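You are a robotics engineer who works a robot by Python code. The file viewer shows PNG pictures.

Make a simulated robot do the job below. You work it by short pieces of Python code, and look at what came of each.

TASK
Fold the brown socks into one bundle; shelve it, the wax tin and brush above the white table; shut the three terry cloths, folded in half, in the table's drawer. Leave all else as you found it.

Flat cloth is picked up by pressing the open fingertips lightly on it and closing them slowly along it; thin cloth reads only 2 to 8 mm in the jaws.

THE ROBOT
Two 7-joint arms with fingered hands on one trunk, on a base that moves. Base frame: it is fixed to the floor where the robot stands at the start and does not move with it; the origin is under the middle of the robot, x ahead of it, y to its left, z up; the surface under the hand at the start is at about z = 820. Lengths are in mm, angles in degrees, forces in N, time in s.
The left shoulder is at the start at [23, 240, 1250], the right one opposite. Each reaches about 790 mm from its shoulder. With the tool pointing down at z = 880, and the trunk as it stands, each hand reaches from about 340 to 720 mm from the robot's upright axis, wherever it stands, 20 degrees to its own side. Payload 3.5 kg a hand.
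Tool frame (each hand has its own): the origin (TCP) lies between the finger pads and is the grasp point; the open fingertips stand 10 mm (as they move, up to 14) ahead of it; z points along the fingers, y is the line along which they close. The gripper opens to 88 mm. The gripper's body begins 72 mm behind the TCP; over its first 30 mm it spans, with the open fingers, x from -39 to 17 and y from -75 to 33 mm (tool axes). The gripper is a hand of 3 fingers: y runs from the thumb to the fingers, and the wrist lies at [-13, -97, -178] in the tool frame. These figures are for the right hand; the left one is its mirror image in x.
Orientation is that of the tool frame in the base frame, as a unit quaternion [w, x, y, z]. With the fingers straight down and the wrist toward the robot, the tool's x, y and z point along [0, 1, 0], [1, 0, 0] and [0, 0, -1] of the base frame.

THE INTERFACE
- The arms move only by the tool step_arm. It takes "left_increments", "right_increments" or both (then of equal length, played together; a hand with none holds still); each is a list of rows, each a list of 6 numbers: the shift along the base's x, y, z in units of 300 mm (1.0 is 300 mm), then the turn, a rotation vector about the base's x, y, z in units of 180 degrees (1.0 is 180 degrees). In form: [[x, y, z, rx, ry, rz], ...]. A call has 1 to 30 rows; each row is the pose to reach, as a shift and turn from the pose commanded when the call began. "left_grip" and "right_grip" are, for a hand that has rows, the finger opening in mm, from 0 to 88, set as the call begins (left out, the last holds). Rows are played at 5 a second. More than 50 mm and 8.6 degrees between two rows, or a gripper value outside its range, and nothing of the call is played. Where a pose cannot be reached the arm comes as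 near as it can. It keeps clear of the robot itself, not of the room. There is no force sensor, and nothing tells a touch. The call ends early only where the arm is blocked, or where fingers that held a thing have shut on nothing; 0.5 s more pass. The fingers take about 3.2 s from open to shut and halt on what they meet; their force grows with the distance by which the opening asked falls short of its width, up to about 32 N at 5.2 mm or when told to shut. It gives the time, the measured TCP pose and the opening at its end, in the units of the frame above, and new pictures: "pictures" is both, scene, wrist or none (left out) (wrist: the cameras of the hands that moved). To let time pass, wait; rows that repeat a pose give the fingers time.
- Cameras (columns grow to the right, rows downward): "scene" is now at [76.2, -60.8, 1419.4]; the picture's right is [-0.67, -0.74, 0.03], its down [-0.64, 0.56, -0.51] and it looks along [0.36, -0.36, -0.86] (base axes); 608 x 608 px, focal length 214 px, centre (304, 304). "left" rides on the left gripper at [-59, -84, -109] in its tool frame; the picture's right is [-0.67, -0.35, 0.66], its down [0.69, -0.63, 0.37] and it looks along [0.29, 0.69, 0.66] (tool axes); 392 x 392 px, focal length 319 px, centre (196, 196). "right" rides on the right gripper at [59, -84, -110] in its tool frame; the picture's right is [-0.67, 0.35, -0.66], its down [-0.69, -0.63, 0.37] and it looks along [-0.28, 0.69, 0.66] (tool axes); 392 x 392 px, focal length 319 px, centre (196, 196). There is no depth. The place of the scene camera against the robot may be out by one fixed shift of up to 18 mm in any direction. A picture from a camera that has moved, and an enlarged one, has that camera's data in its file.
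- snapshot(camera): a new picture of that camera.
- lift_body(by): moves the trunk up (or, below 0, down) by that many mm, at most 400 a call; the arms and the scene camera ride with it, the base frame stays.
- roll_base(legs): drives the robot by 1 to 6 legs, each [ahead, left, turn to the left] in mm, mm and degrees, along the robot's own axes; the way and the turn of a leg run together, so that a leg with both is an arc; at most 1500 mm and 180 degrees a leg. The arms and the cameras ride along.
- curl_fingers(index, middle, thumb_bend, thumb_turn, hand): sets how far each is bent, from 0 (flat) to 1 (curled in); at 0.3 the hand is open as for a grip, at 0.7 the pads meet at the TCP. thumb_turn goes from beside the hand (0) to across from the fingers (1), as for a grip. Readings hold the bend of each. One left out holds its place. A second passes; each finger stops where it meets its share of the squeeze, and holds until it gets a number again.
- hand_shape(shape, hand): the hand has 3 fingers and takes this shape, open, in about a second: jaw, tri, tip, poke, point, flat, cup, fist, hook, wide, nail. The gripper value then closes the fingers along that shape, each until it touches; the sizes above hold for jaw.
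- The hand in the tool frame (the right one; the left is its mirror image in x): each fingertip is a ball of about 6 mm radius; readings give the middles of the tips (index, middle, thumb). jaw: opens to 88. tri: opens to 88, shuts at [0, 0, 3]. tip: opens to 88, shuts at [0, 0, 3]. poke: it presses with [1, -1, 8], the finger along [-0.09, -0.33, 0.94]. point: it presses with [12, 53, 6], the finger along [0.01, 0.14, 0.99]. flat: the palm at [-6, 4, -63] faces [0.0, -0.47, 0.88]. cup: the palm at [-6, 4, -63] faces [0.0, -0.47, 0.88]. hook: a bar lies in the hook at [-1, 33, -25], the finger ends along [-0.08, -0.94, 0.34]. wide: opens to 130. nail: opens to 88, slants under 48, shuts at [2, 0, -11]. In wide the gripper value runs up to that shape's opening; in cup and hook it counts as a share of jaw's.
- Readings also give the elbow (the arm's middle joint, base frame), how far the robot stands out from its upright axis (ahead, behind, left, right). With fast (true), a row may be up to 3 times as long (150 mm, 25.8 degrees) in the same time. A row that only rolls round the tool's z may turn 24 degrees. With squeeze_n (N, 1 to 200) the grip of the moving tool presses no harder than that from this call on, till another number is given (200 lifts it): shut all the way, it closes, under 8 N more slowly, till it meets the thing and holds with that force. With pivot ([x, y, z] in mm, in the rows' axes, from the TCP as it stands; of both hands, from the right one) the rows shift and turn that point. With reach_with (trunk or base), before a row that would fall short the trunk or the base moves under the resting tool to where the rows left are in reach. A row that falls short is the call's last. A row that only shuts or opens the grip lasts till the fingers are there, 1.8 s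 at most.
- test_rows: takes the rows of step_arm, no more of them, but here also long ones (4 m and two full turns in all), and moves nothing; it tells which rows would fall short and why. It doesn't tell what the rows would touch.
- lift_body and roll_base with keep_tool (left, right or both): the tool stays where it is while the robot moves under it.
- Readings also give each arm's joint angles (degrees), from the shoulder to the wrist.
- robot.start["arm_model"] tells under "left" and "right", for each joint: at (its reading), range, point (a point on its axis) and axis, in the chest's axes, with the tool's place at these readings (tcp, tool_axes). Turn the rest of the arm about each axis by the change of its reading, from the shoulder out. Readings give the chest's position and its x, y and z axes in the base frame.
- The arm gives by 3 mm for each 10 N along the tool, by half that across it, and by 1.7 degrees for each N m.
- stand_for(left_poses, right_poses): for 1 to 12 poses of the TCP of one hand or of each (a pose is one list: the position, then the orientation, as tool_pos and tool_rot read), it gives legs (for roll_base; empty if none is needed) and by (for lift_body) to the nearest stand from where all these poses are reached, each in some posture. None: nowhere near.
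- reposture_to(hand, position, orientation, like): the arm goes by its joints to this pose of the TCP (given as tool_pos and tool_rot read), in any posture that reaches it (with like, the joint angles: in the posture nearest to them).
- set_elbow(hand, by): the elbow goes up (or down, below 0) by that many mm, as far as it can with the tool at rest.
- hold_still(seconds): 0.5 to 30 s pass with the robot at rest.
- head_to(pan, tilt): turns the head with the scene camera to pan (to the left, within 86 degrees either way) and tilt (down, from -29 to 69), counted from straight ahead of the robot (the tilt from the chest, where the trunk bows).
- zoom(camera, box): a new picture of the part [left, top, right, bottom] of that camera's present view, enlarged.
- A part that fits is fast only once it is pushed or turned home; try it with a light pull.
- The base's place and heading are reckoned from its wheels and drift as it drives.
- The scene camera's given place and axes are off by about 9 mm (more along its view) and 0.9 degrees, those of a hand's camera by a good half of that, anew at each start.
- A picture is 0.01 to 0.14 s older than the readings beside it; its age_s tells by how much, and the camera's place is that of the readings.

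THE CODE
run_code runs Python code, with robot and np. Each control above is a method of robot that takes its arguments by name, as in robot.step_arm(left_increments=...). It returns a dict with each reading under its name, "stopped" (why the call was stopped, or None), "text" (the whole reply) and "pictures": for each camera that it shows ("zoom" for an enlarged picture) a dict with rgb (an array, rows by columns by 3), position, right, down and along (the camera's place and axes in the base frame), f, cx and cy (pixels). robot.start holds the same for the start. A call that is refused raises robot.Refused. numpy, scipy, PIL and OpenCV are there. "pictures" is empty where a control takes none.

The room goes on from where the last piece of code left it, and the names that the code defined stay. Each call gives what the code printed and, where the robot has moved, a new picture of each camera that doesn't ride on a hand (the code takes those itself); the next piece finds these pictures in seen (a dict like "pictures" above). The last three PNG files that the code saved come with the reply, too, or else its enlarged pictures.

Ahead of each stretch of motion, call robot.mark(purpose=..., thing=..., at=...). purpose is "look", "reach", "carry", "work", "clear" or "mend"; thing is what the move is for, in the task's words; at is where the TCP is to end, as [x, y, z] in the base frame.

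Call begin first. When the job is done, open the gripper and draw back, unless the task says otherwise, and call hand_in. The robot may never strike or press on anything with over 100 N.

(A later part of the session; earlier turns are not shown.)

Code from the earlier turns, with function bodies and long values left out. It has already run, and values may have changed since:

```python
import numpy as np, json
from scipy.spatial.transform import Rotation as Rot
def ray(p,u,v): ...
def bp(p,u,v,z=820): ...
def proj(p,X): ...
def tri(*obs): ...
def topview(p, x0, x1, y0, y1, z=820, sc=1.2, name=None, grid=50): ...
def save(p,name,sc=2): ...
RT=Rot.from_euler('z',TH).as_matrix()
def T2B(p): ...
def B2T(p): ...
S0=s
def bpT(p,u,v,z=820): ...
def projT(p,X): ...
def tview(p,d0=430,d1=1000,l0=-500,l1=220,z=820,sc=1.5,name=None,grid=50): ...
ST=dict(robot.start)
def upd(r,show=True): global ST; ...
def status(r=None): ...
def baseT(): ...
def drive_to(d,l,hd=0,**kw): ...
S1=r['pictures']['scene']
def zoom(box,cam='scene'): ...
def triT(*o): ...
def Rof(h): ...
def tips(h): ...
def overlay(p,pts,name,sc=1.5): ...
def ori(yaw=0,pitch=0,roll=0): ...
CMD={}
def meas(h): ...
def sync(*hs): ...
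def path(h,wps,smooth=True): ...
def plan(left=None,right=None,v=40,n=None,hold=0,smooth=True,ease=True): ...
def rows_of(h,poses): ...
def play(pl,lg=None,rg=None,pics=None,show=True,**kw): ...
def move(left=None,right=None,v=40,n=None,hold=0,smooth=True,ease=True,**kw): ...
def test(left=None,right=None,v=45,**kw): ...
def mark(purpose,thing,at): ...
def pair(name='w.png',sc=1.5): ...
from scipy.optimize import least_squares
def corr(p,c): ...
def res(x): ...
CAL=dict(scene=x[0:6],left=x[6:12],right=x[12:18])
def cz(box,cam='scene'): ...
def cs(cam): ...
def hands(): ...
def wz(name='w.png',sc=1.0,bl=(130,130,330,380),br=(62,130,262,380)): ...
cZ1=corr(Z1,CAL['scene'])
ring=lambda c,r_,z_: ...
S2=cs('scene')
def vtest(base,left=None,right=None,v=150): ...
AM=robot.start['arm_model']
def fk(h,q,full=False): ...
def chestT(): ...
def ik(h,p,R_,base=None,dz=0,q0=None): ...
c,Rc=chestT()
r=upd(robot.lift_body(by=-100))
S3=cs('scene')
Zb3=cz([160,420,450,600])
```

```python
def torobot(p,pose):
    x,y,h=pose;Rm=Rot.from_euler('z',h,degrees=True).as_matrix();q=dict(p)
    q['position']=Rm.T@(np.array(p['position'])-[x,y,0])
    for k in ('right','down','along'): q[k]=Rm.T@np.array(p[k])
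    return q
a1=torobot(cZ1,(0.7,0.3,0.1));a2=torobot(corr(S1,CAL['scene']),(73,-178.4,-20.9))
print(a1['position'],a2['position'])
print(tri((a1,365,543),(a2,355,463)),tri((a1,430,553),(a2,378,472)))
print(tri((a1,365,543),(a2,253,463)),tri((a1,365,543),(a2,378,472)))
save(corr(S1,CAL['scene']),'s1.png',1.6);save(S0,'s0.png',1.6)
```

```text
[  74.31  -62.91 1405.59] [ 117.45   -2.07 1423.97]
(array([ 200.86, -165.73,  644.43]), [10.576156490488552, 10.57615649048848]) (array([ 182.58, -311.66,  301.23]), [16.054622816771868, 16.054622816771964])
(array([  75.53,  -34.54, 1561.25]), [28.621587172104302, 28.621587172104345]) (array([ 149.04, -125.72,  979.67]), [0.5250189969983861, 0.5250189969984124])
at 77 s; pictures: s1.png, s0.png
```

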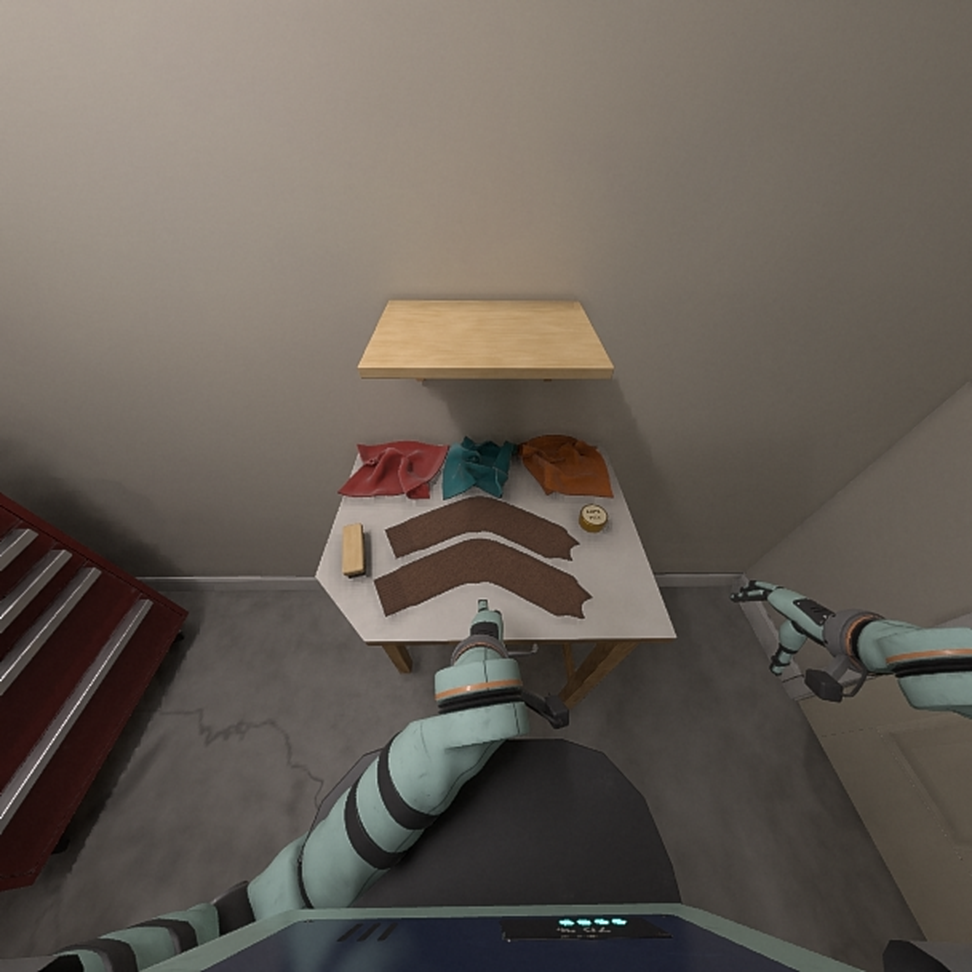

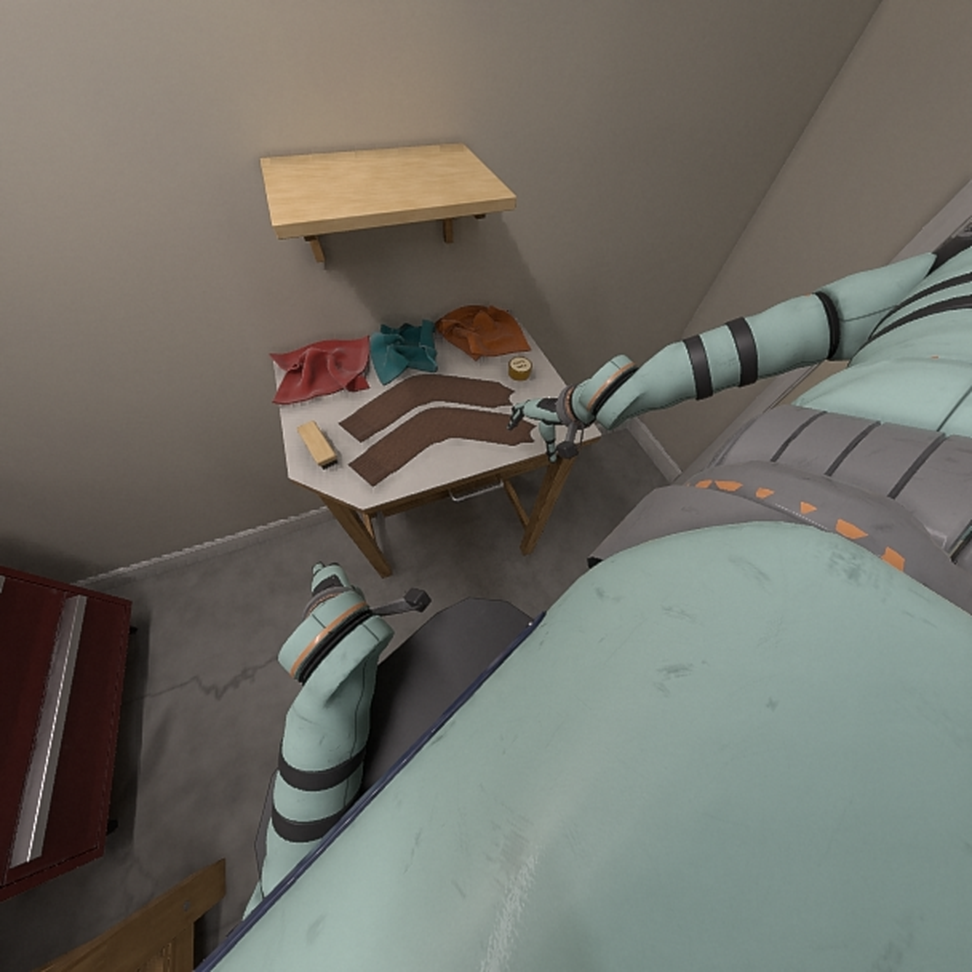

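```python
import re
def rawtest(h,poses):
    t=robot.test_rows(**{h+'_increments':rows_of(h,poses)})['text']
    return t
bd,bl,_=baseT()
o=ori(90,55)
for zz in (600,650,700,750,800,850,900,950):
    ps=[(np.array([bd+420,bl-150,1000.]),ori(55,30)),(np.array([bd+380,bl-40,850.]),ori(80,50))]+[(np.array([bd+x_,bl-10,zz],float),o) for x_ in range(320,40,-10)]
    t=rawtest('right',ps[:30]); m=re.search(r'\(row (\d+): ([^;]*); short by ([\d.]+)',t)
    print(zz,(320-10*(int(m.group(1))-3),m.group(2),m.group(3)) if m else t[:60], t[:110])
```

```text
600 (220, "the arm would meet the robot's body", '11.0') right hand would fall short: row 13, 14, 15, 16, 17, 18, 19, 20, 21, 22, 23, 24, 25, 26, 27, 28, 29, 30 (row 1
650 (220, "the arm would meet the robot's body", '11.0') right hand would fall short: row 13, 14, 15, 16, 17, 18, 19, 20, 21, 22, 23, 24, 25, 26, 27, 28, 29, 30 (row 1
700 (220, "the arm would meet the robot's body", '11.0') right hand would fall short: row 13, 14, 15, 16, 17, 18, 19, 20, 21, 22, 23, 24, 25, 26, 27, 28, 29, 30 (row 1
750 (160, "the arm would meet the robot's body", '6.0') right hand would fall short: row 19, 20, 21, 22, 23, 24, 25, 26, 27, 28, 29, 30 (row 19: the arm would meet th
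800 (80, "the arm would meet the robot's body", '5.0') right hand would fall short: row 27, 28, 29, 30 (row 27: the arm would meet the robot's body; short by 5.0 mm 
850 (50, "the arm would meet the robot's body", '6.0') right hand would fall short: row 30 (row 30: the arm would meet the robot's body; short by 6.0 mm and 0.0 degr
900 (70, 'joint 3, 4 at its end (1 is at the shoulder)', '11.0') right hand would fall short: row 28, 29, 30 (row 28: joint 3, 4 at its end (1 is at the shoulder); short by 11
950 (180, 'joint 4 at its end (1 is at the shoulder)', '10.0') right hand would fall short: row 17, 18, 19, 20, 21, 22, 23, 24, 25, 26, 27, 28, 29, 30 (row 17: joint 4 at it
at 77 s; pictures: scene
```

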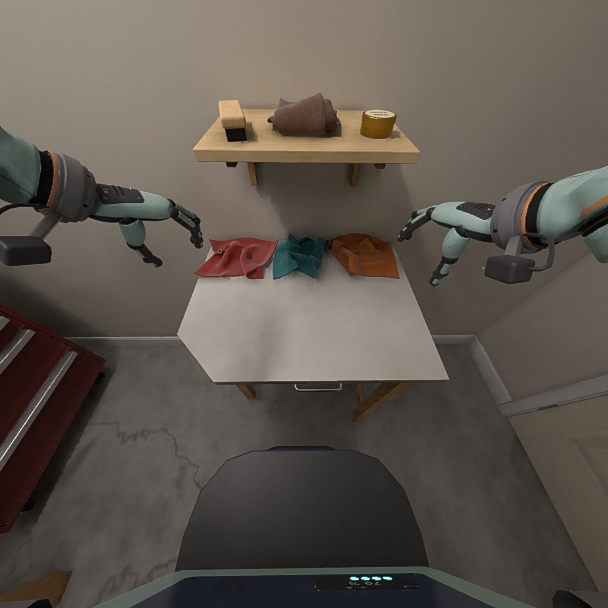

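```python
def ik2(h,p,R_,base,dz,q0=None):
    c,Rc=chestT();c=c+np.r_[np.array(base)-np.array(baseT()[:2]),0]+[-dz*0.29,0,dz]
    Rc=Rot.from_euler('y',-dz*0.054,degrees=True).as_matrix()@Rc
    pl=Rc.T@(np.array(p)-c);Rl=Rc.T@R_
    lo,hi=np.array(AM[h]['range']).T
    q0=np.array(q0 if q0 is not None else [45,45,-40,90,70,-70,30],float)
    def f(q):
        P,Ro=fk(h,q);return np.r_[P-pl,Rot.from_matrix(Ro@Rl.T).as_rotvec()*300,(q-q0)*0.02]
    s_=least_squares(f,np.clip(q0,lo+4,hi-4),bounds=(lo+3,hi-3));P,Ro,pts=fk(h,s_.x,True)
    return round(float(np.linalg.norm(s_.fun[:6])),1),s_.x.round().astype(int).tolist(),(c+Rc@pts[3]).round().astype(int).tolist()
for dz in (0,-60,-100):
    print('dz',dz)
    for base in [(-20,-180),(-80,-180)]:
        print(base,'place',ik2('right',[400,-290,810],ori(0,0),base,dz),ik2('right',[265,-290,700],ori(0,15),base,dz))
        print(base,'mid',ik2('right',[600,-290,832],ori(0,0),base,dz))
    for base in [(100,-180),(60,-180),(20,-180)]:
        print(base,'corner',ik2('right',[785,-290,832],ori(0,0),base,dz),ik2('right',[785,-290,832],ori(45,0,-20),base,dz))
print(bpT(S3,70,572,750),bpT(S3,70,572,450))
```

```text
dz 0
(-20, -180) place (0.0, [21, 20, -33, 124, 38, -115, 81], [130, -498, 868]) (0.0, [-6, 30, -55, 123, -22, -77, 91], [-26, -545, 877])
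(-20, -180) mid (0.0, [55, 27, -39, 80, 49, -88, 72], [286, -488, 978])
(-80, -180) place (0.0, [32, 25, -34, 112, 42, -108, 82], [127, -511, 898]) (0.0, [-1, 26, -48, 118, -14, -74, 84], [-53, -527, 864])
(-80, -180) mid (0.0, [65, 22, -42, 57, 50, -74, 62], [258, -452, 1016])
(100, -180) corner (0.0, [66, 22, -43, 55, 50, -73, 61], [441, -448, 1019]) (0.0, [66, 27, -48, 59, 60, -58, 5], [437, -473, 1022])
(60, -180) corner (0.0, [78, 14, -47, 27, 55, -58, 46], [420, -391, 1062]) (0.0, [73, 19, -46, 36, 66, -50, -12], [415, -421, 1047])
(20, -180) corner (29.0, [85, 11, -73, 11, 82, -45, 37], [382, -358, 1084]) (22.3, [83, 12, -65, 11, 95, -39, -32], [383, -368, 1080])
dz -60
(-20, -180) place (0.0, [21, 4, -22, 133, 40, -136, 74], [131, -418, 789]) (0.0, [-8, 29, -54, 136, -18, -86, 84], [-32, -542, 819])
(-20, -180) mid (0.0, [61, 31, -37, 90, 59, -101, 80], [312, -504, 936])
(-80, -180) place (0.0, [37, 24, -29, 122, 56, -127, 91], [160, -504, 842]) (0.0, [-1, 25, -46, 131, -8, -85, 78], [-52, -525, 803])
(-80, -180) mid (0.0, [69, 28, -39, 71, 57, -89, 69], [277, -475, 965])
(100, -180) corner (0.0, [70, 28, -39, 69, 57, -88, 68], [460, -471, 967]) (0.0, [69, 33, -44, 73, 64, -71, 14], [455, -498, 975])
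(60, -180) corner (0.0, [77, 24, -41, 51, 57, -77, 59], [436, -439, 995]) (0.0, [75, 28, -44, 56, 66, -65, 3], [431, -464, 992])
(20, -180) corner (2.1, [92, 12, -48, 12, 66, -57, 36], [407, -356, 1052]) (0.1, [85, 18, -41, 28, 71, -55, -17], [406, -401, 1026])
dz -100
(-20, -180) place (0.0, [61, 50, -55, 140, 81, -131, 133], [299, -583, 927]) (5.3, [-50, -20, -35, 141, -10, -42, -1], [-159, -277, 876])
(-20, -180) mid (0.0, [67, 36, -38, 95, 67, -108, 86], [334, -516, 919])
(-80, -180) place (0.0, [57, 44, -45, 128, 75, -126, 115], [234, -567, 899]) (0.0, [0, 23, -45, 140, -5, -94, 75], [-47, -515, 759])
(-80, -180) mid (0.0, [73, 31, -38, 77, 63, -97, 74], [293, -485, 937])
(100, -180) corner (0.0, [74, 31, -38, 75, 62, -96, 73], [475, -482, 940]) (0.0, [73, 36, -42, 79, 68, -79, 18], [470, -509, 947])
(60, -180) corner (0.0, [80, 27, -39, 60, 61, -87, 63], [449, -454, 962]) (0.0, [78, 32, -42, 64, 69, -73, 9], [444, -479, 961])
(20, -180) corner (0.0, [89, 21, -42, 36, 61, -74, 51], [421, -408, 998]) (0.0, [85, 25, -41, 43, 70, -65, -5], [417, -434, 985])
[152.42 248.16 750.  ] [ 75.3  456.82 450.  ]
at 77 s; pictures: none, as the robot has not moved
```

```python
print('wood corner',triT((corr(S0,CAL['scene']),140,538),(S3,70,572)))
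mark('reach','drawer handle',[457,-181,722])
r=upd(robot.lift_body(by=-60));sync();print(chestT(),ST['left_joint angles'],ST['right_joint angles'],B2T(ST['right_elbow']),B2T(ST['left_elbow']))
for base in [(-80,-130),(-110,-130)]:
    o=ori(0,45)
    vtest(base,right=[([400,-260,930],ori(15,30)),([380,-200,800],o),[420,-185,750],[457,-181,722],[330,-181,722],[190,-181,722]])
o=ori(90,55);bd,bl,_=baseT()
for zz in (600,640,670,700,730,760):
    ps=[(np.array([bd+450,bl-150,950.]),ori(55,30)),(np.array([bd+400,bl-40,800.]),ori(80,50))]+[(np.array([bd+x_,bl-10,zz],float),o) for x_ in range(320,40,-10)]
    t=rawtest('right',ps[:30]); m=re.search(r'\(row (\d+): ([^;]*); short by ([\d.]+)',t)
    print(zz,(320-10*(int(m.group(1))-3),m.group(2),m.group(3)) if m else t[:60])
```

```text
wood corner (array([-35.7, 753.7,  21. ]), 1.5)
t=78.0 stop=None | L T[ 567.7   60.3 1023.5] gap 51.4 | R T[ 559.8 -319.5 1019.4] gap 77.3
(array([ 169.26, -137.9 , 1085.4 ]), array([[ 0.98,  0.  ,  0.22],
       [-0.  ,  1.  , -0.  ],
       [-0.22, -0.  ,  0.98]])) [68.2, 93.2, -31.4, 134.4, 112.4, -69.8, 33.7] [55.7, 66.9, -9.6, 144.5, 103.1, -114.0, 90.4] [ 393.97 -618.92 1027.  ] [ 331.94  377.   1140.  ]
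(-80, -130) right hand would fall short: row 18, 19 (row 18: the arm would meet the robot's body; short by 27.0 mm and 0.0 degrees; no clear posture reaches the last pose from here; it does with the base 0.0 mm ahead and 100.0 to the left; it does with the tool turned by [5.0, 14.0, 0.0] degrees about the base axes; with reach_with the robot looks for a place from which the rows are in reach)
(-110, -130) every row is in reach
600 (220, "the arm would meet the robot's body", '11.0')
640 (220, "the arm would meet the robot's body", '11.0')
670 (220, "the arm would meet the robot's body", '11.0')
700 (220, "the arm would meet the robot's body", '7.0')
730 (160, "the arm would meet the robot's body", '4.0')
760 (70, "the arm would meet the robot's body", '6.0')
at 78 s; pictures: scene
```

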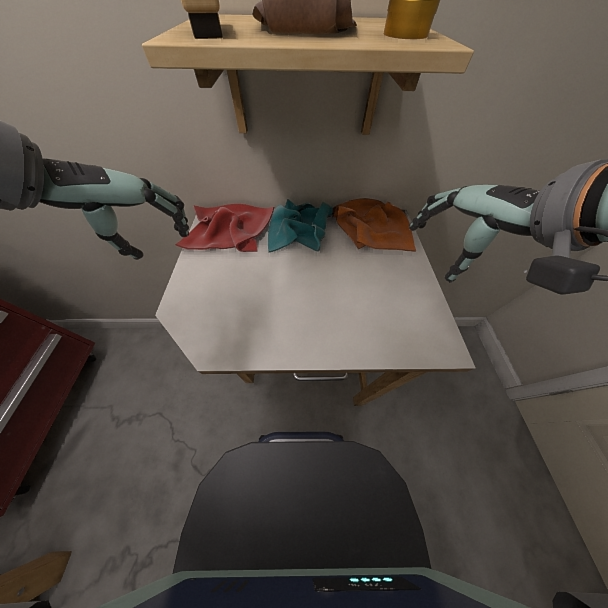

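```python
mark('reach','drawer handle',[415,-181,764])
r=drive_to(-110,-135);sync()
OH=ori(0,46)
r=move(right=[([370,-270,930],ori(15,28)),([385,-200,815],ori(3,44)),([412,-181,765],OH)],v=36,rg=36)
R5=cs('right');Z10=cz([230,230,400,400]);save(Z10,'z.png',1.4)
overlay(R5,[T2B([456,l,722]) for l in (-124,-150,-181,-210,-237)],'wr.png',1.8)
```

```text
t=80.3 stop=None | L T[ 326.    68.3 1021.2] gap 51.4 | R T[ 317.3 -311.9 1017.7] gap 77.3
base T [-113.9 -129.    -0.1]
t=83.5 stop=None | L T[ 325.9   69.2 1021.2] gap 51.4 | R T[ 412.7 -181.   764.5] gap 35.7
   right err [ 0.7 -0.  -0.5] rot 0.3 elbow [  25. -407.  783.] q [20, 12, -41, 107, -41, -62, 85]
at 84 s; pictures: scene, z.png, wr.png
```

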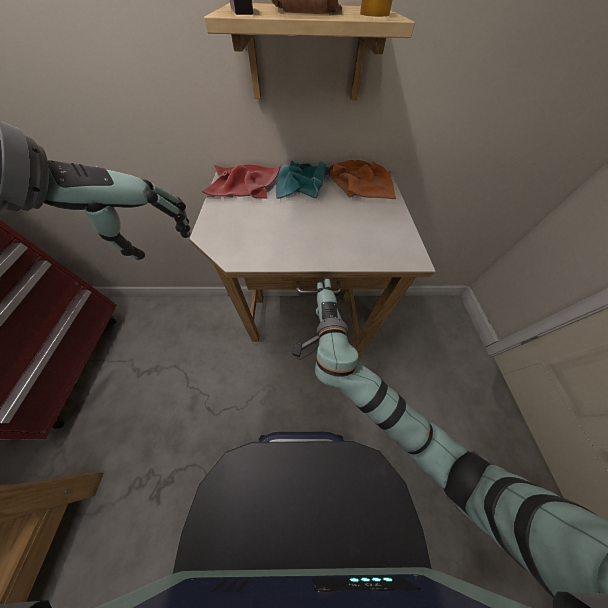

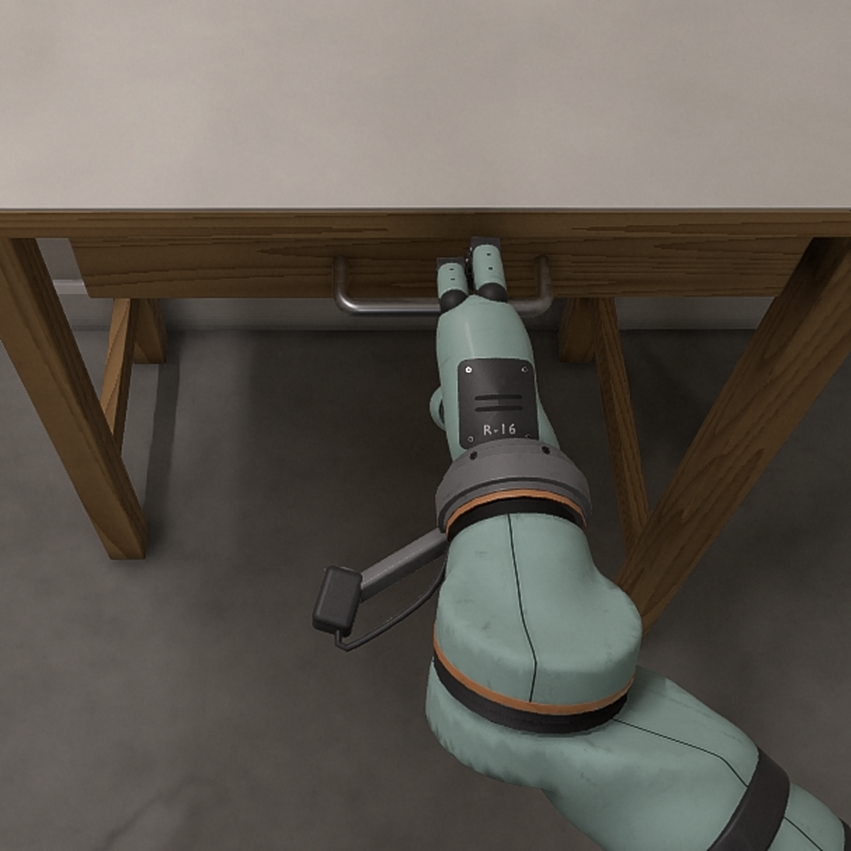

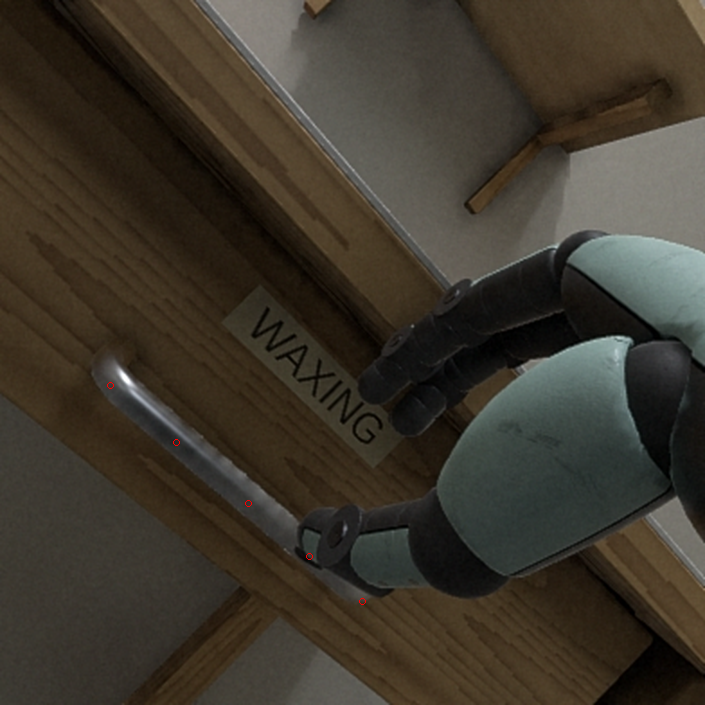

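```python
def line_dz(obs):
    # bar along l: intersect the planes through each camera in the (d,z) plane
    A=[];b=[]
    for p,u,v in obs:
        o,d=ray(p,u,v);o=B2T(o)[[0,2]];d=B2T(d)[[0,2]];n=np.array([-d[1],d[0]])/np.linalg.norm(d);A.append(n);b.append(n@o)
    return np.linalg.lstsq(np.array(A),np.array(b),rcond=None)[0]
print('bar',line_dz([(R5,245/1.8,492/1.8),(Z10,400/1.4,307/1.4)]),line_dz([(R5,170/1.8,430/1.8),(Z10,400/1.4,307/1.4)]))
print('drawer bottom',line_dz([(R5,120/1.8,497/1.8),(Z10,250/1.4,297/1.4)]))
print('table edge top',line_dz([(R5,320/1.8,140/1.8),(Z10,300/1.4,209/1.4)]))
print('table edge bottom',line_dz([(R5,230/1.8,150/1.8),(Z10,300/1.4,237/1.4)]))
def bpd(p,u,v,dd):
    o,d=ray(p,u,v);o=B2T(o);d=B2T(d);return o+d*(dd-o[0])/d[0]
for dd in (490,500): print([bpd(R5,u/1.8,v/1.8,dd).round() for u,v in [(120,497),(652,640),(260,287),(180,170)]],[bpd(Z10,u/1.4,v/1.4,dd).round() for u,v in [(90,297),(778,296),(340,262),(543,262)]])
```

```text
bar [452.61 725.09] [453.16 724.32]
drawer bottom [490.09 683.52]
table edge top [448.25 816.22]
table edge bottom [447.34 795.09]
[array([ 490., -156.,  684.]), array([ 490., -390.,  789.]), array([ 490., -137.,  774.]), array([490., -90., 783.])] [array([490.,  41., 683.]), array([ 490., -395.,  686.]), array([ 490., -118.,  720.]), array([ 490., -241.,  720.])]
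[array([ 500., -158.,  679.]), array([ 500., -402.,  790.]), array([ 500., -138.,  774.]), array([500., -88., 784.])] [array([500.,  45., 670.]), array([ 500., -402.,  672.]), array([ 500., -117.,  707.]), array([ 500., -244.,  707.])]
at 84 s; pictures: none, as the robot has not moved
```

```python
OH=ori(0,50)
mark('reach','drawer handle',[460,-181,721])
r=move(right=[([435,-181,743],OH),[460,-181,721]],v=13,rg=27)
save(cs('right'),'w0.png',1.5)
r=move(right=[[460,-181,721]],n=1,rg=0,squeeze_n=200)
hands();save(cs('right'),'w.png',1.5)
```

```text
t=85.2 stop=None | L T[ 325.9   69.2 1021.2] gap 51.4 | R T[ 460.5 -181.   720.8] gap 25.8
   right err [ 0.5 -0.  -0.2] rot 0.3 elbow [  57. -396.  789.] q [26, 11, -40, 88, -55, -54, 101]
t=86.7 stop=None | L T[ 326.2   69.1 1021. ] gap 51.4 | R T[ 460.9 -181.4  719.8] gap 0.0
   right err [ 0.9 -0.4 -1.2] rot 0.3 elbow [  57. -396.  789.] q [26, 11, -40, 88, -55, -54, 101]
left bend [0.46, 0.47, 0.47, 1.0] tips [[-5.0, 31.4, 2.2], [8.4, 31.2, 3.0], [0.1, -32.5, 3.7]] tipz [1020.9 1021.9 1014.5]
right bend [0.7, 0.72, 0.69, 1.0] tips [[5.1, 3.2, 4.2], [-8.8, 0.7, 1.6], [-0.1, -6.2, 2.6]] tipz [719.5 719.3 713.4]
at 87 s; pictures: scene, w0.png, w.png
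```

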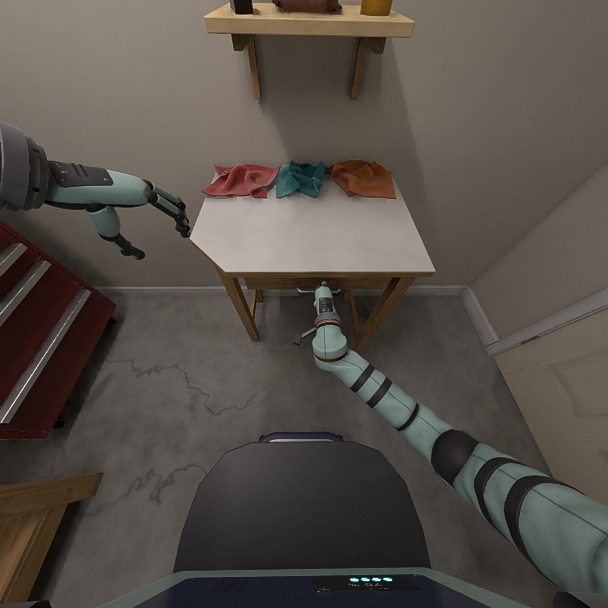

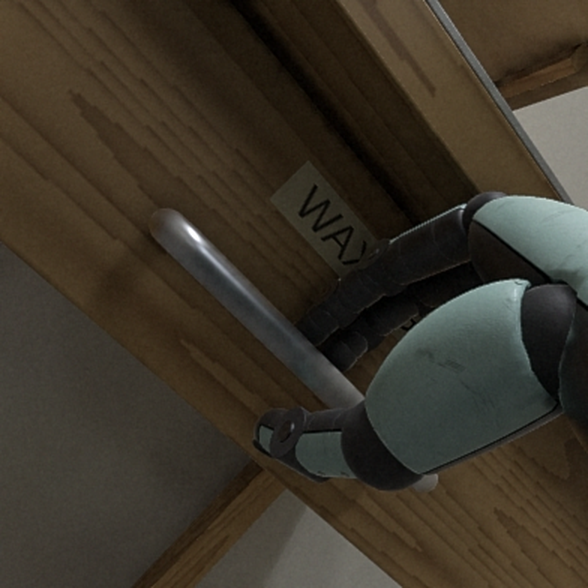

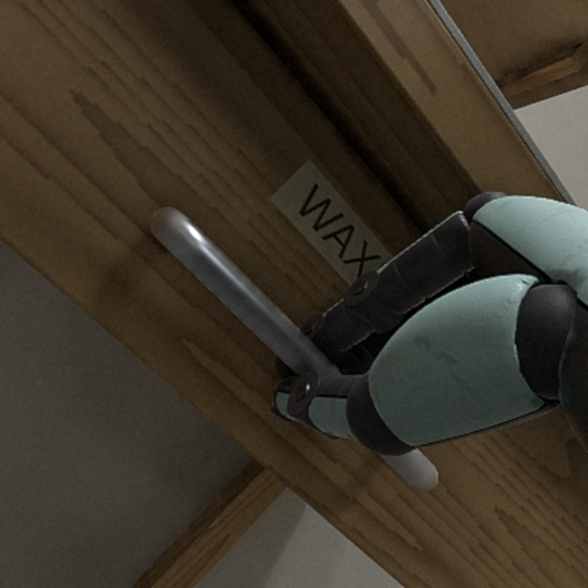

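```python
mark('work','drawer',[270,-181,721])
r=move(right=[[270,-181,721]],v=18)
hands();save(cs('right'),'w.png',1.5);Z11=cz([205,230,445,410]);save(Z11,'z.png',1.6)
```

```text
t=89.7 stop=None | L T[ 326.    68.7 1021.1] gap 51.4 | R T[ 272.4 -182.4  718.7] gap 0.0
   right err [ 2.4 -1.4 -2.3] rot 0.1 elbow [ -91. -431.  786.] q [-1, 16, -54, 111, -70, -65, 105]
left bend [0.46, 0.47, 0.47, 1.0] tips [[-5.0, 31.4, 2.2], [8.4, 31.2, 3.0], [0.1, -32.5, 3.7]] tipz [1021.  1022.  1014.6]
right bend [0.71, 0.73, 0.69, 1.0] tips [[5.2, 0.8, 3.0], [-7.4, -2.6, 0.5], [1.0, -4.4, 0.7]] tipz [717.4 716.4 714.9]
at 90 s; pictures: scene, w.png, z.png
```

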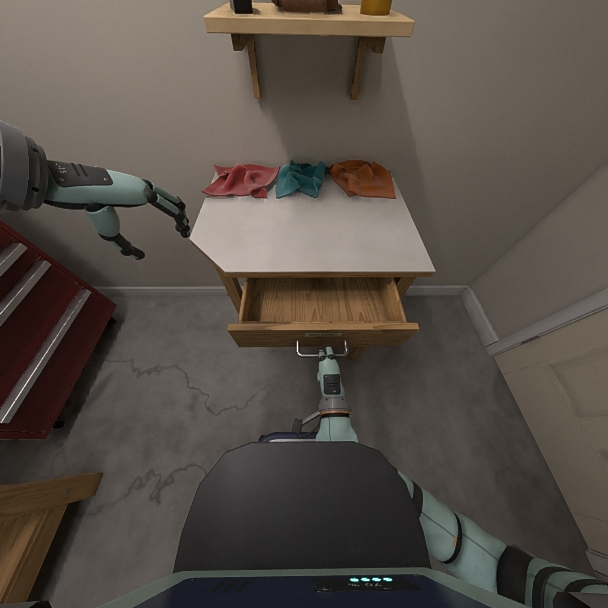

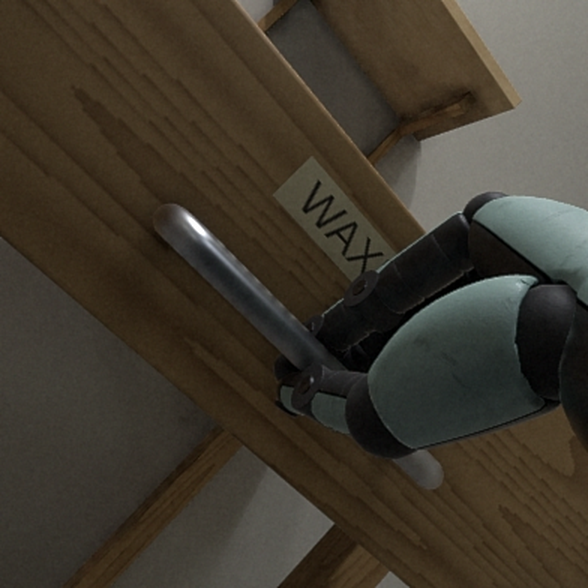

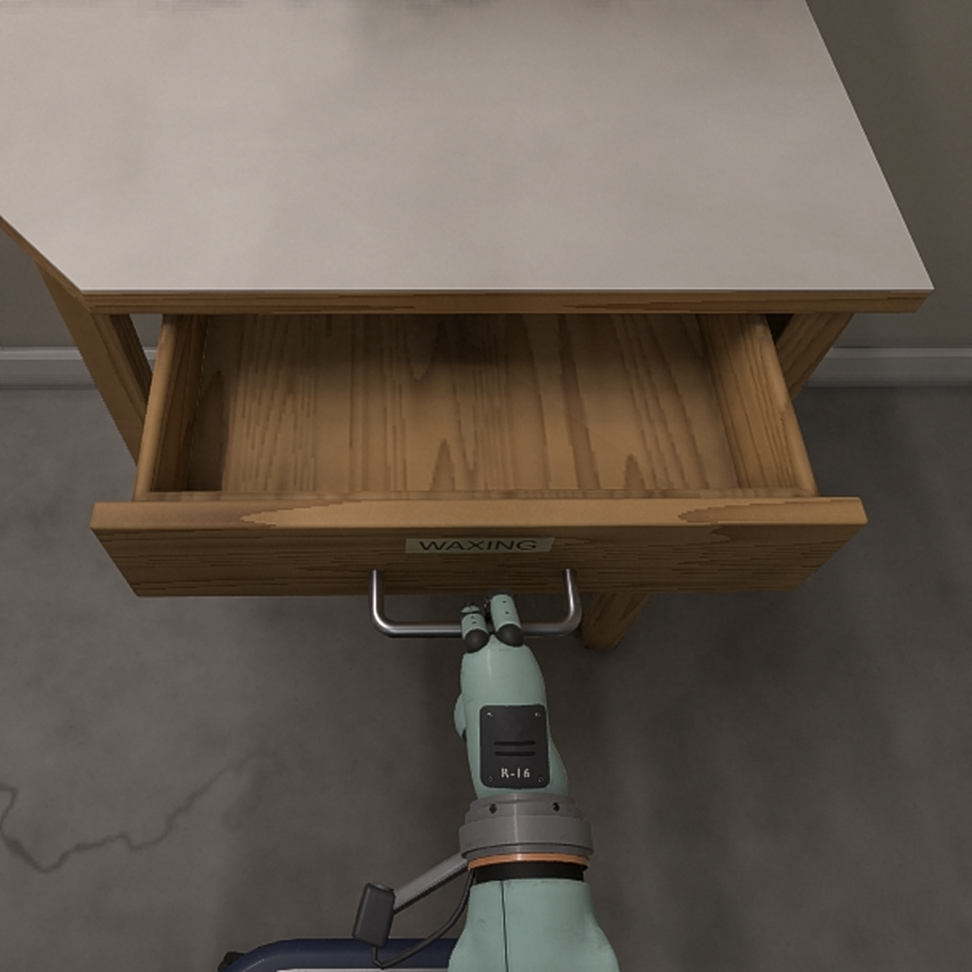

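```python
save(cz([250,400,450,600]),'zb.png',1.5);save(cs('left'),'wl.png',2)
c,Rc=chestT();P,Ro,pts=fk('right',ST['right_joint angles'],True);print((c+pts@Rc.T).round(),baseT())
S4=cs('scene');print(B2T(S4['position']))
print(ST['stands out'])
```

```text
[[ -36. -300. 1078.]
 [ -36. -367. 1078.]
 [ -57. -392.  994.]
 [ -89. -429.  786.]
 [ -37. -353.  758.]
 [  73. -193.  760.]
 [ 128. -193.  757.]] (np.float64(-113.71573141941313), np.float64(-129.02163550253076), np.float64(-0.10000000000000142))
[  89.18 -131.03 1231.45]
[480.0, 260.0, 580.0, 370.0]
at 90 s; pictures: zb.png, wl.png
```

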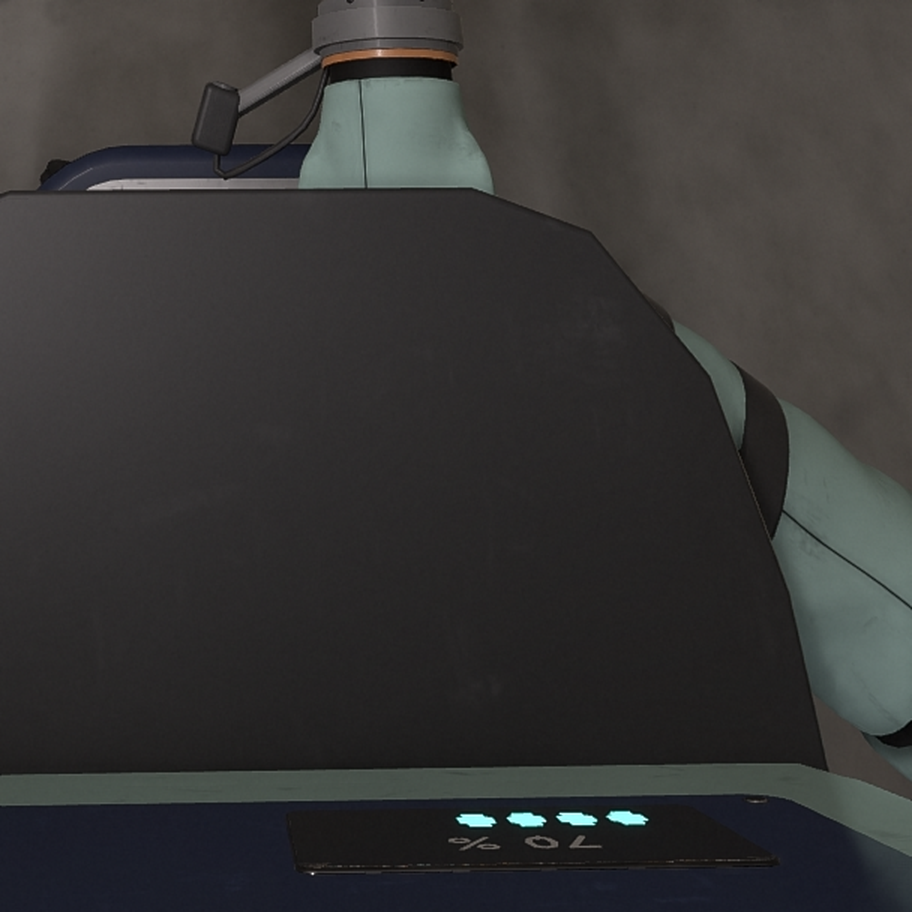

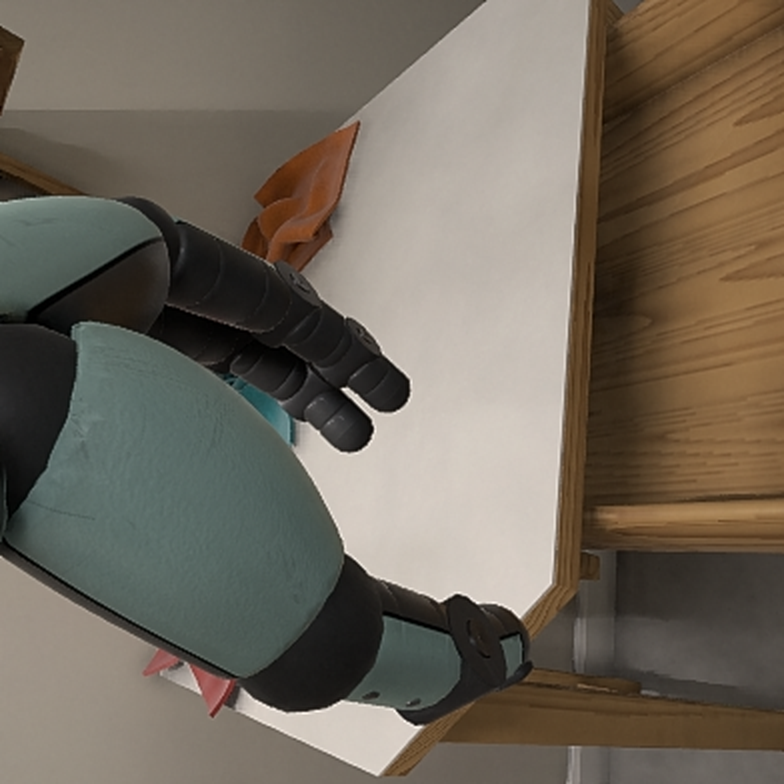

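```python
OLk=ori(-128,10)
print(ik('left',[270,150,960],OLk,q0=ST['left_joint angles']))
t=rawtest('left',plan(left=[([270,150,960],OLk)])['left']);print(t[:300])
if t.startswith('every'):
    mark('look','gap between robot and drawer',[270,150,960])
    r=move(left=[([270,150,960],OLk)],v=45)
    L6=cs('left');save(L6,'wl.png',2.2)
```

```text
(62.4, [45, 79, -22, 115, 161, -109, -43], [105, 385, 1042])
left hand would fall short: row 11, 12, 13, 14 (row 11: joint 5 at its end (1 is at the shoulder); short by 8.0 mm and 6.0 degrees; another posture of the arm reaches the last pose; with reach_with the robot looks for a place from which the rows are in reach)
left fingertips at the last pose, as now
at 90 s; pictures: scene
```

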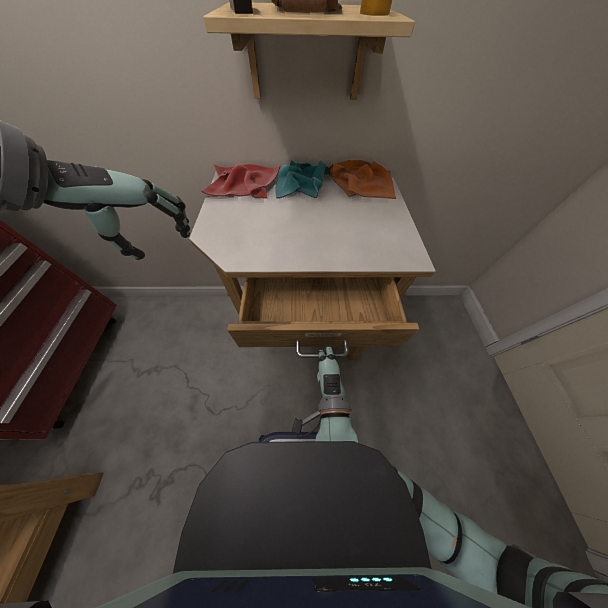

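```python
cam_t=np.array([-59,-84,-109.]);cr=np.array([-0.67,-0.35,0.66]);cd=np.array([0.69,-0.63,0.37]);ca=np.array([0.29,0.69,0.66])
def seeuv(p,R_,X):
    v=R_.T@(np.array(X)-p)-cam_t;return 196+319*(v@cr)/(v@ca),196+319*(v@cd)/(v@ca),v@ca
p0,R_0=CMD['left'];cands=[]
for P in ([250,100,980],[200,150,950],[150,150,900],[250,50,900],[150,100,1000],[120,180,880]):
  for yaw in range(-120,-55,10):
    for pit in (-10,0,15,30):
      for rol in (-45,-30,-15,0):
        R_=ori(yaw,pit,rol);uv=[seeuv(np.array(P,float),R_,X) for X in ([90,-130,820],[40,-130,690],[20,-130,780])]
        if all(a>0 and 30<u<370 and 10<v<380 and (u>215 or v<90) and not(v>280 and u<300) for u,v,a in uv):
            cands.append((np.degrees(Rot.from_matrix(R_@R_0.T).magnitude())*5+np.linalg.norm(P-p0)*0.3,P,yaw,pit,rol))
cands.sort();n=0
for c_ in cands[:150]:
    e=ik('left',c_[1],ori(*c_[2:]),q0=ST['left_joint angles'])
    if e[0]<0.5: print(c_,e);n+=1
    if n>6: break
print(len(cands))
```

```text
(np.float64(210.97555951294768), [150, 100, 1000], -70, 0, -15) (0.4, [-21, 95, 53, 141, 157, -78, 4], [-28, 412, 1124])
(np.float64(215.8027281575257), [200, 150, 950], -70, -10, -15) (0.0, [63, 115, -50, 135, 154, -71, -15], [1, 391, 1196])
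(np.float64(219.9653310159905), [150, 100, 1000], -70, -10, -15) (0.2, [0, 101, 36, 141, 158, -85, 16], [6, 406, 1144])
(np.float64(240.1555267667875), [150, 150, 900], -70, 15, -15) (0.0, [108, 131, -122, 138, 161, -59, -59], [-87, 393, 1156])
(np.float64(243.47573651528003), [200, 150, 950], -80, 0, -15) (0.1, [99, 115, -92, 132, 161, -74, -33], [-2, 397, 1180])
(np.float64(248.16965394213855), [200, 150, 950], -80, -10, -15) (0.0, [59, 111, -45, 132, 157, -78, -19], [19, 394, 1183])
(np.float64(251.10072917983604), [120, 180, 880], -80, 15, 0) (0.0, [106, 143, -125, 140, 156, -64, -77], [-147, 371, 1148])
218
at 90 s; pictures: none, as the robot has not moved
```

```python
OLk=ori(-70,-10,-15)
t=rawtest('left',plan(left=[([210,140,950],OLk)])['left']);print(t[:200])
if t.startswith('every'):
    mark('look','gap between robot and drawer',[210,140,950])
    r=move(left=[([210,140,950],OLk)],v=40)
    L6=cs('left');save(L6,'wl.png',2.2)
```

```text
every row is in reach
left fingertips at the last pose, as now bent (base frame): [[240.0, 24.0, 943.0], [254.0, 26.0, 939.0], [246.0, 88.0, 953.0]]
t=91.2 stop=None | L T[209.9 140.1 949.9] gap 51.4 | R T[ 272.4 -182.4  718.8] gap 0.0
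   left err [-0.1  0.1 -0.1] rot 0.2 elbow [  11.  389. 1190.] q [48, 113, -34, 133, 154, -71, -12]
at 91 s; pictures: scene, wl.png
```

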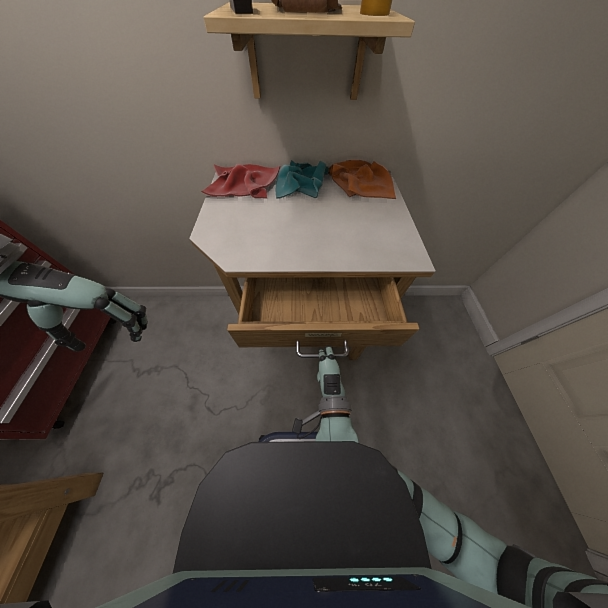

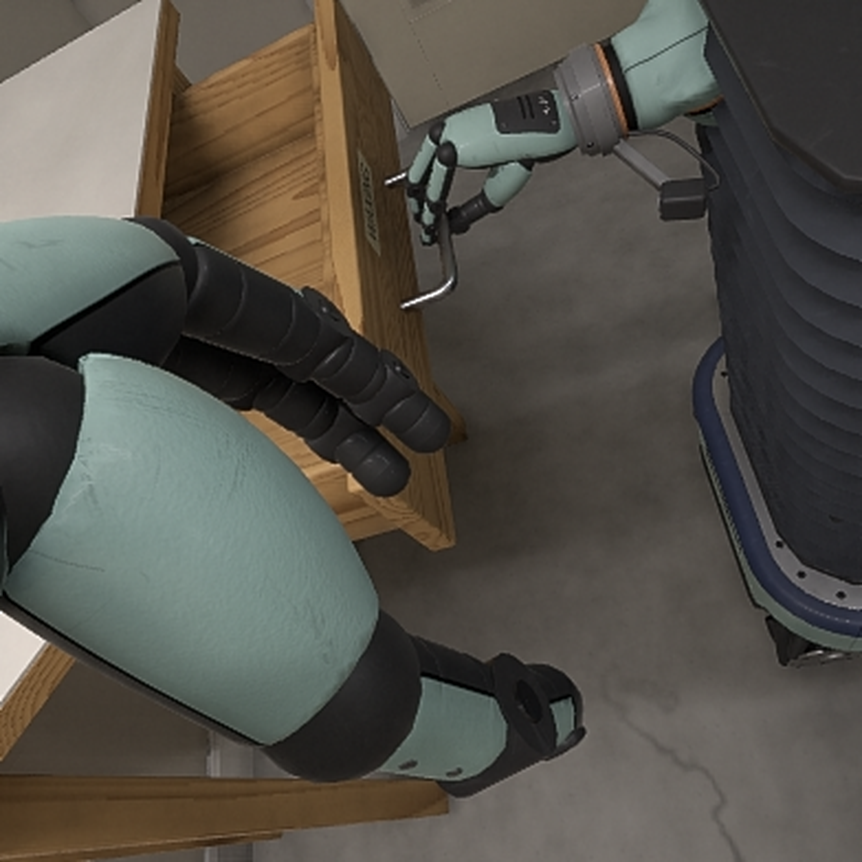

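```python
S5=cs('scene');Zq=cz([170,420,330,580]);save(Zq,'zq.png',1)
bd,bl,_=baseT()
for a_ in [(255,441),(228,452),(203,482),(353,441)]:
    for b_ in [(707,25),(775,137),(838,190)]:
        X,e=triT((S5,*a_),(L6,b_[0]/2.2,b_[1]/2.2))
        if e<12: print(a_,b_,X-[bd,bl,0],e)
def bpl(p,u,v,ll):
    o,d=ray(p,u,v);o=B2T(o);d=B2T(d);return o+d*(ll-o[1])/d[1]
for uv in [(707,25),(712,200),(722,330),(730,400)]: print(uv,(bpl(L6,uv[0]/2.2,uv[1]/2.2,bl-100)-[bd,bl,0]).round(),(bpl(L6,uv[0]/2.2,uv[1]/2.2,bl+100)-[bd,bl,0]).round())
print('drawer front top-left',triT((Z11,92/1.6,527/1.6),(L6,385/2.2,478/2.2)),'top right',triT((Z11,868/1.6,522/1.6),(L6,330/2.2,-10/2.2)))
print('drawer front bottom-left',triT((Z11,135/1.6,596/1.6),(L6,455/2.2,546/2.2)))
for zz in (785,790): print([bpT(Z11,u/1.6,v/1.6,zz).round() for u,v in [(92,527),(95,502),(868,522),(860,497)]])
for zz in (765,775): print([bpT(Z11,u/1.6,v/1.6,zz).round() for u,v in [(153,491),(800,489),(178,316),(752,315)]])
for zz in (690,700): print([bpT(Z11,u/1.6,v/1.6,zz).round() for u,v in [(188,489),(740,488),(208,316),(697,315)]])
```

```text
(255, 441) (707, 25) [208.12  62.82 872.2 ] 8.1
(255, 441) (775, 137) [197.62  75.72 816.4 ] 2.4
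(228, 452) (775, 137) [195.82 105.22 846.1 ] 9.6
(228, 452) (838, 190) [185.22 116.02 817.5 ] 0.1
(353, 441) (707, 25) [187.32 -94.78 752.2 ] 11.9
(707, 25) [ 174. -100.  745.] [226. 100. 902.]
(712, 200) [ 179. -100.  586.] [229. 100. 820.]
(722, 330) [ 180. -100.  385.] [229. 100. 716.]
(730, 400) [ 178. -100.  217.] [228. 100. 629.]
drawer front top-left (array([295. ,  36.9, 790.8]), 2.3) top right (array([ 299.6, -399.6,  787.8]), 2.1)
drawer front bottom-left (array([297.6,  40.1, 684.3]), 0.1)
[array([300.,  39., 785.]), array([316.,  41., 785.]), array([ 303., -402.,  785.]), array([ 319., -402.,  785.])]
[array([298.,  37., 790.]), array([314.,  39., 790.]), array([ 301., -399.,  790.]), array([ 317., -399.,  790.])]
[array([334.,  15., 765.]), array([ 335., -379.,  765.]), array([469.,  18., 765.]), array([ 471., -380.,  765.])]
[array([328.,  12., 775.]), array([ 330., -374.,  775.]), array([461.,  14., 775.]), array([ 463., -374.,  775.])]
[array([375.,  14., 690.]), array([ 375., -376.,  690.]), array([530.,  18., 690.]), array([ 532., -375.,  690.])]
[array([369.,  11., 700.]), array([ 370., -372.,  700.]), array([522.,  15., 700.]), array([ 524., -371.,  700.])]
at 91 s; pictures: zq.png
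```

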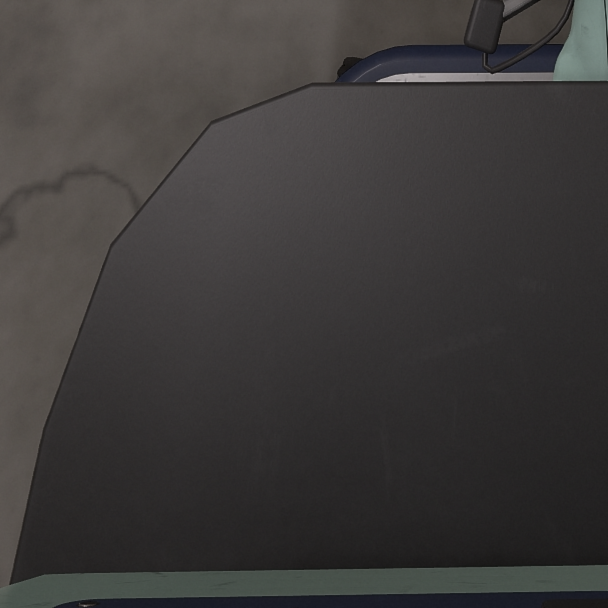

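```python
mark('work','drawer',[212,-181,721])
r=upd(robot.roll_base(legs=[[-60,0,0]]));print(baseT());hands()
sync()
Z12=cz([205,220,445,400]);save(Z12,'z.png',1.5)
print([bpT(Z12,u/1.5,v/1.5,789).round() for u,v in [(92,527)]])
```

```text
t=92.6 stop=None | L T[148.7 140.8 950.5] gap 51.4 | R T[ 211.9 -181.4  718.3] gap 0.0
(np.float64(-173.8104803610234), np.float64(-131.5238644378666), np.float64(-0.3000000000000007))
left bend [0.46, 0.47, 0.47, 1.0] tips [[-5.0, 31.4, 2.2], [8.4, 31.2, 3.0], [0.1, -32.5, 3.7]] tipz [944.2 940.1 952.6]
right bend [0.71, 0.74, 0.68, 1.0] tips [[4.9, -1.4, 2.6], [-8.7, -6.1, -0.4], [0.0, -5.5, 0.9]] tipz [715.5 713.9 713.5]
[array([241.,  36., 789.])]
at 93 s; pictures: scene, z.png
```

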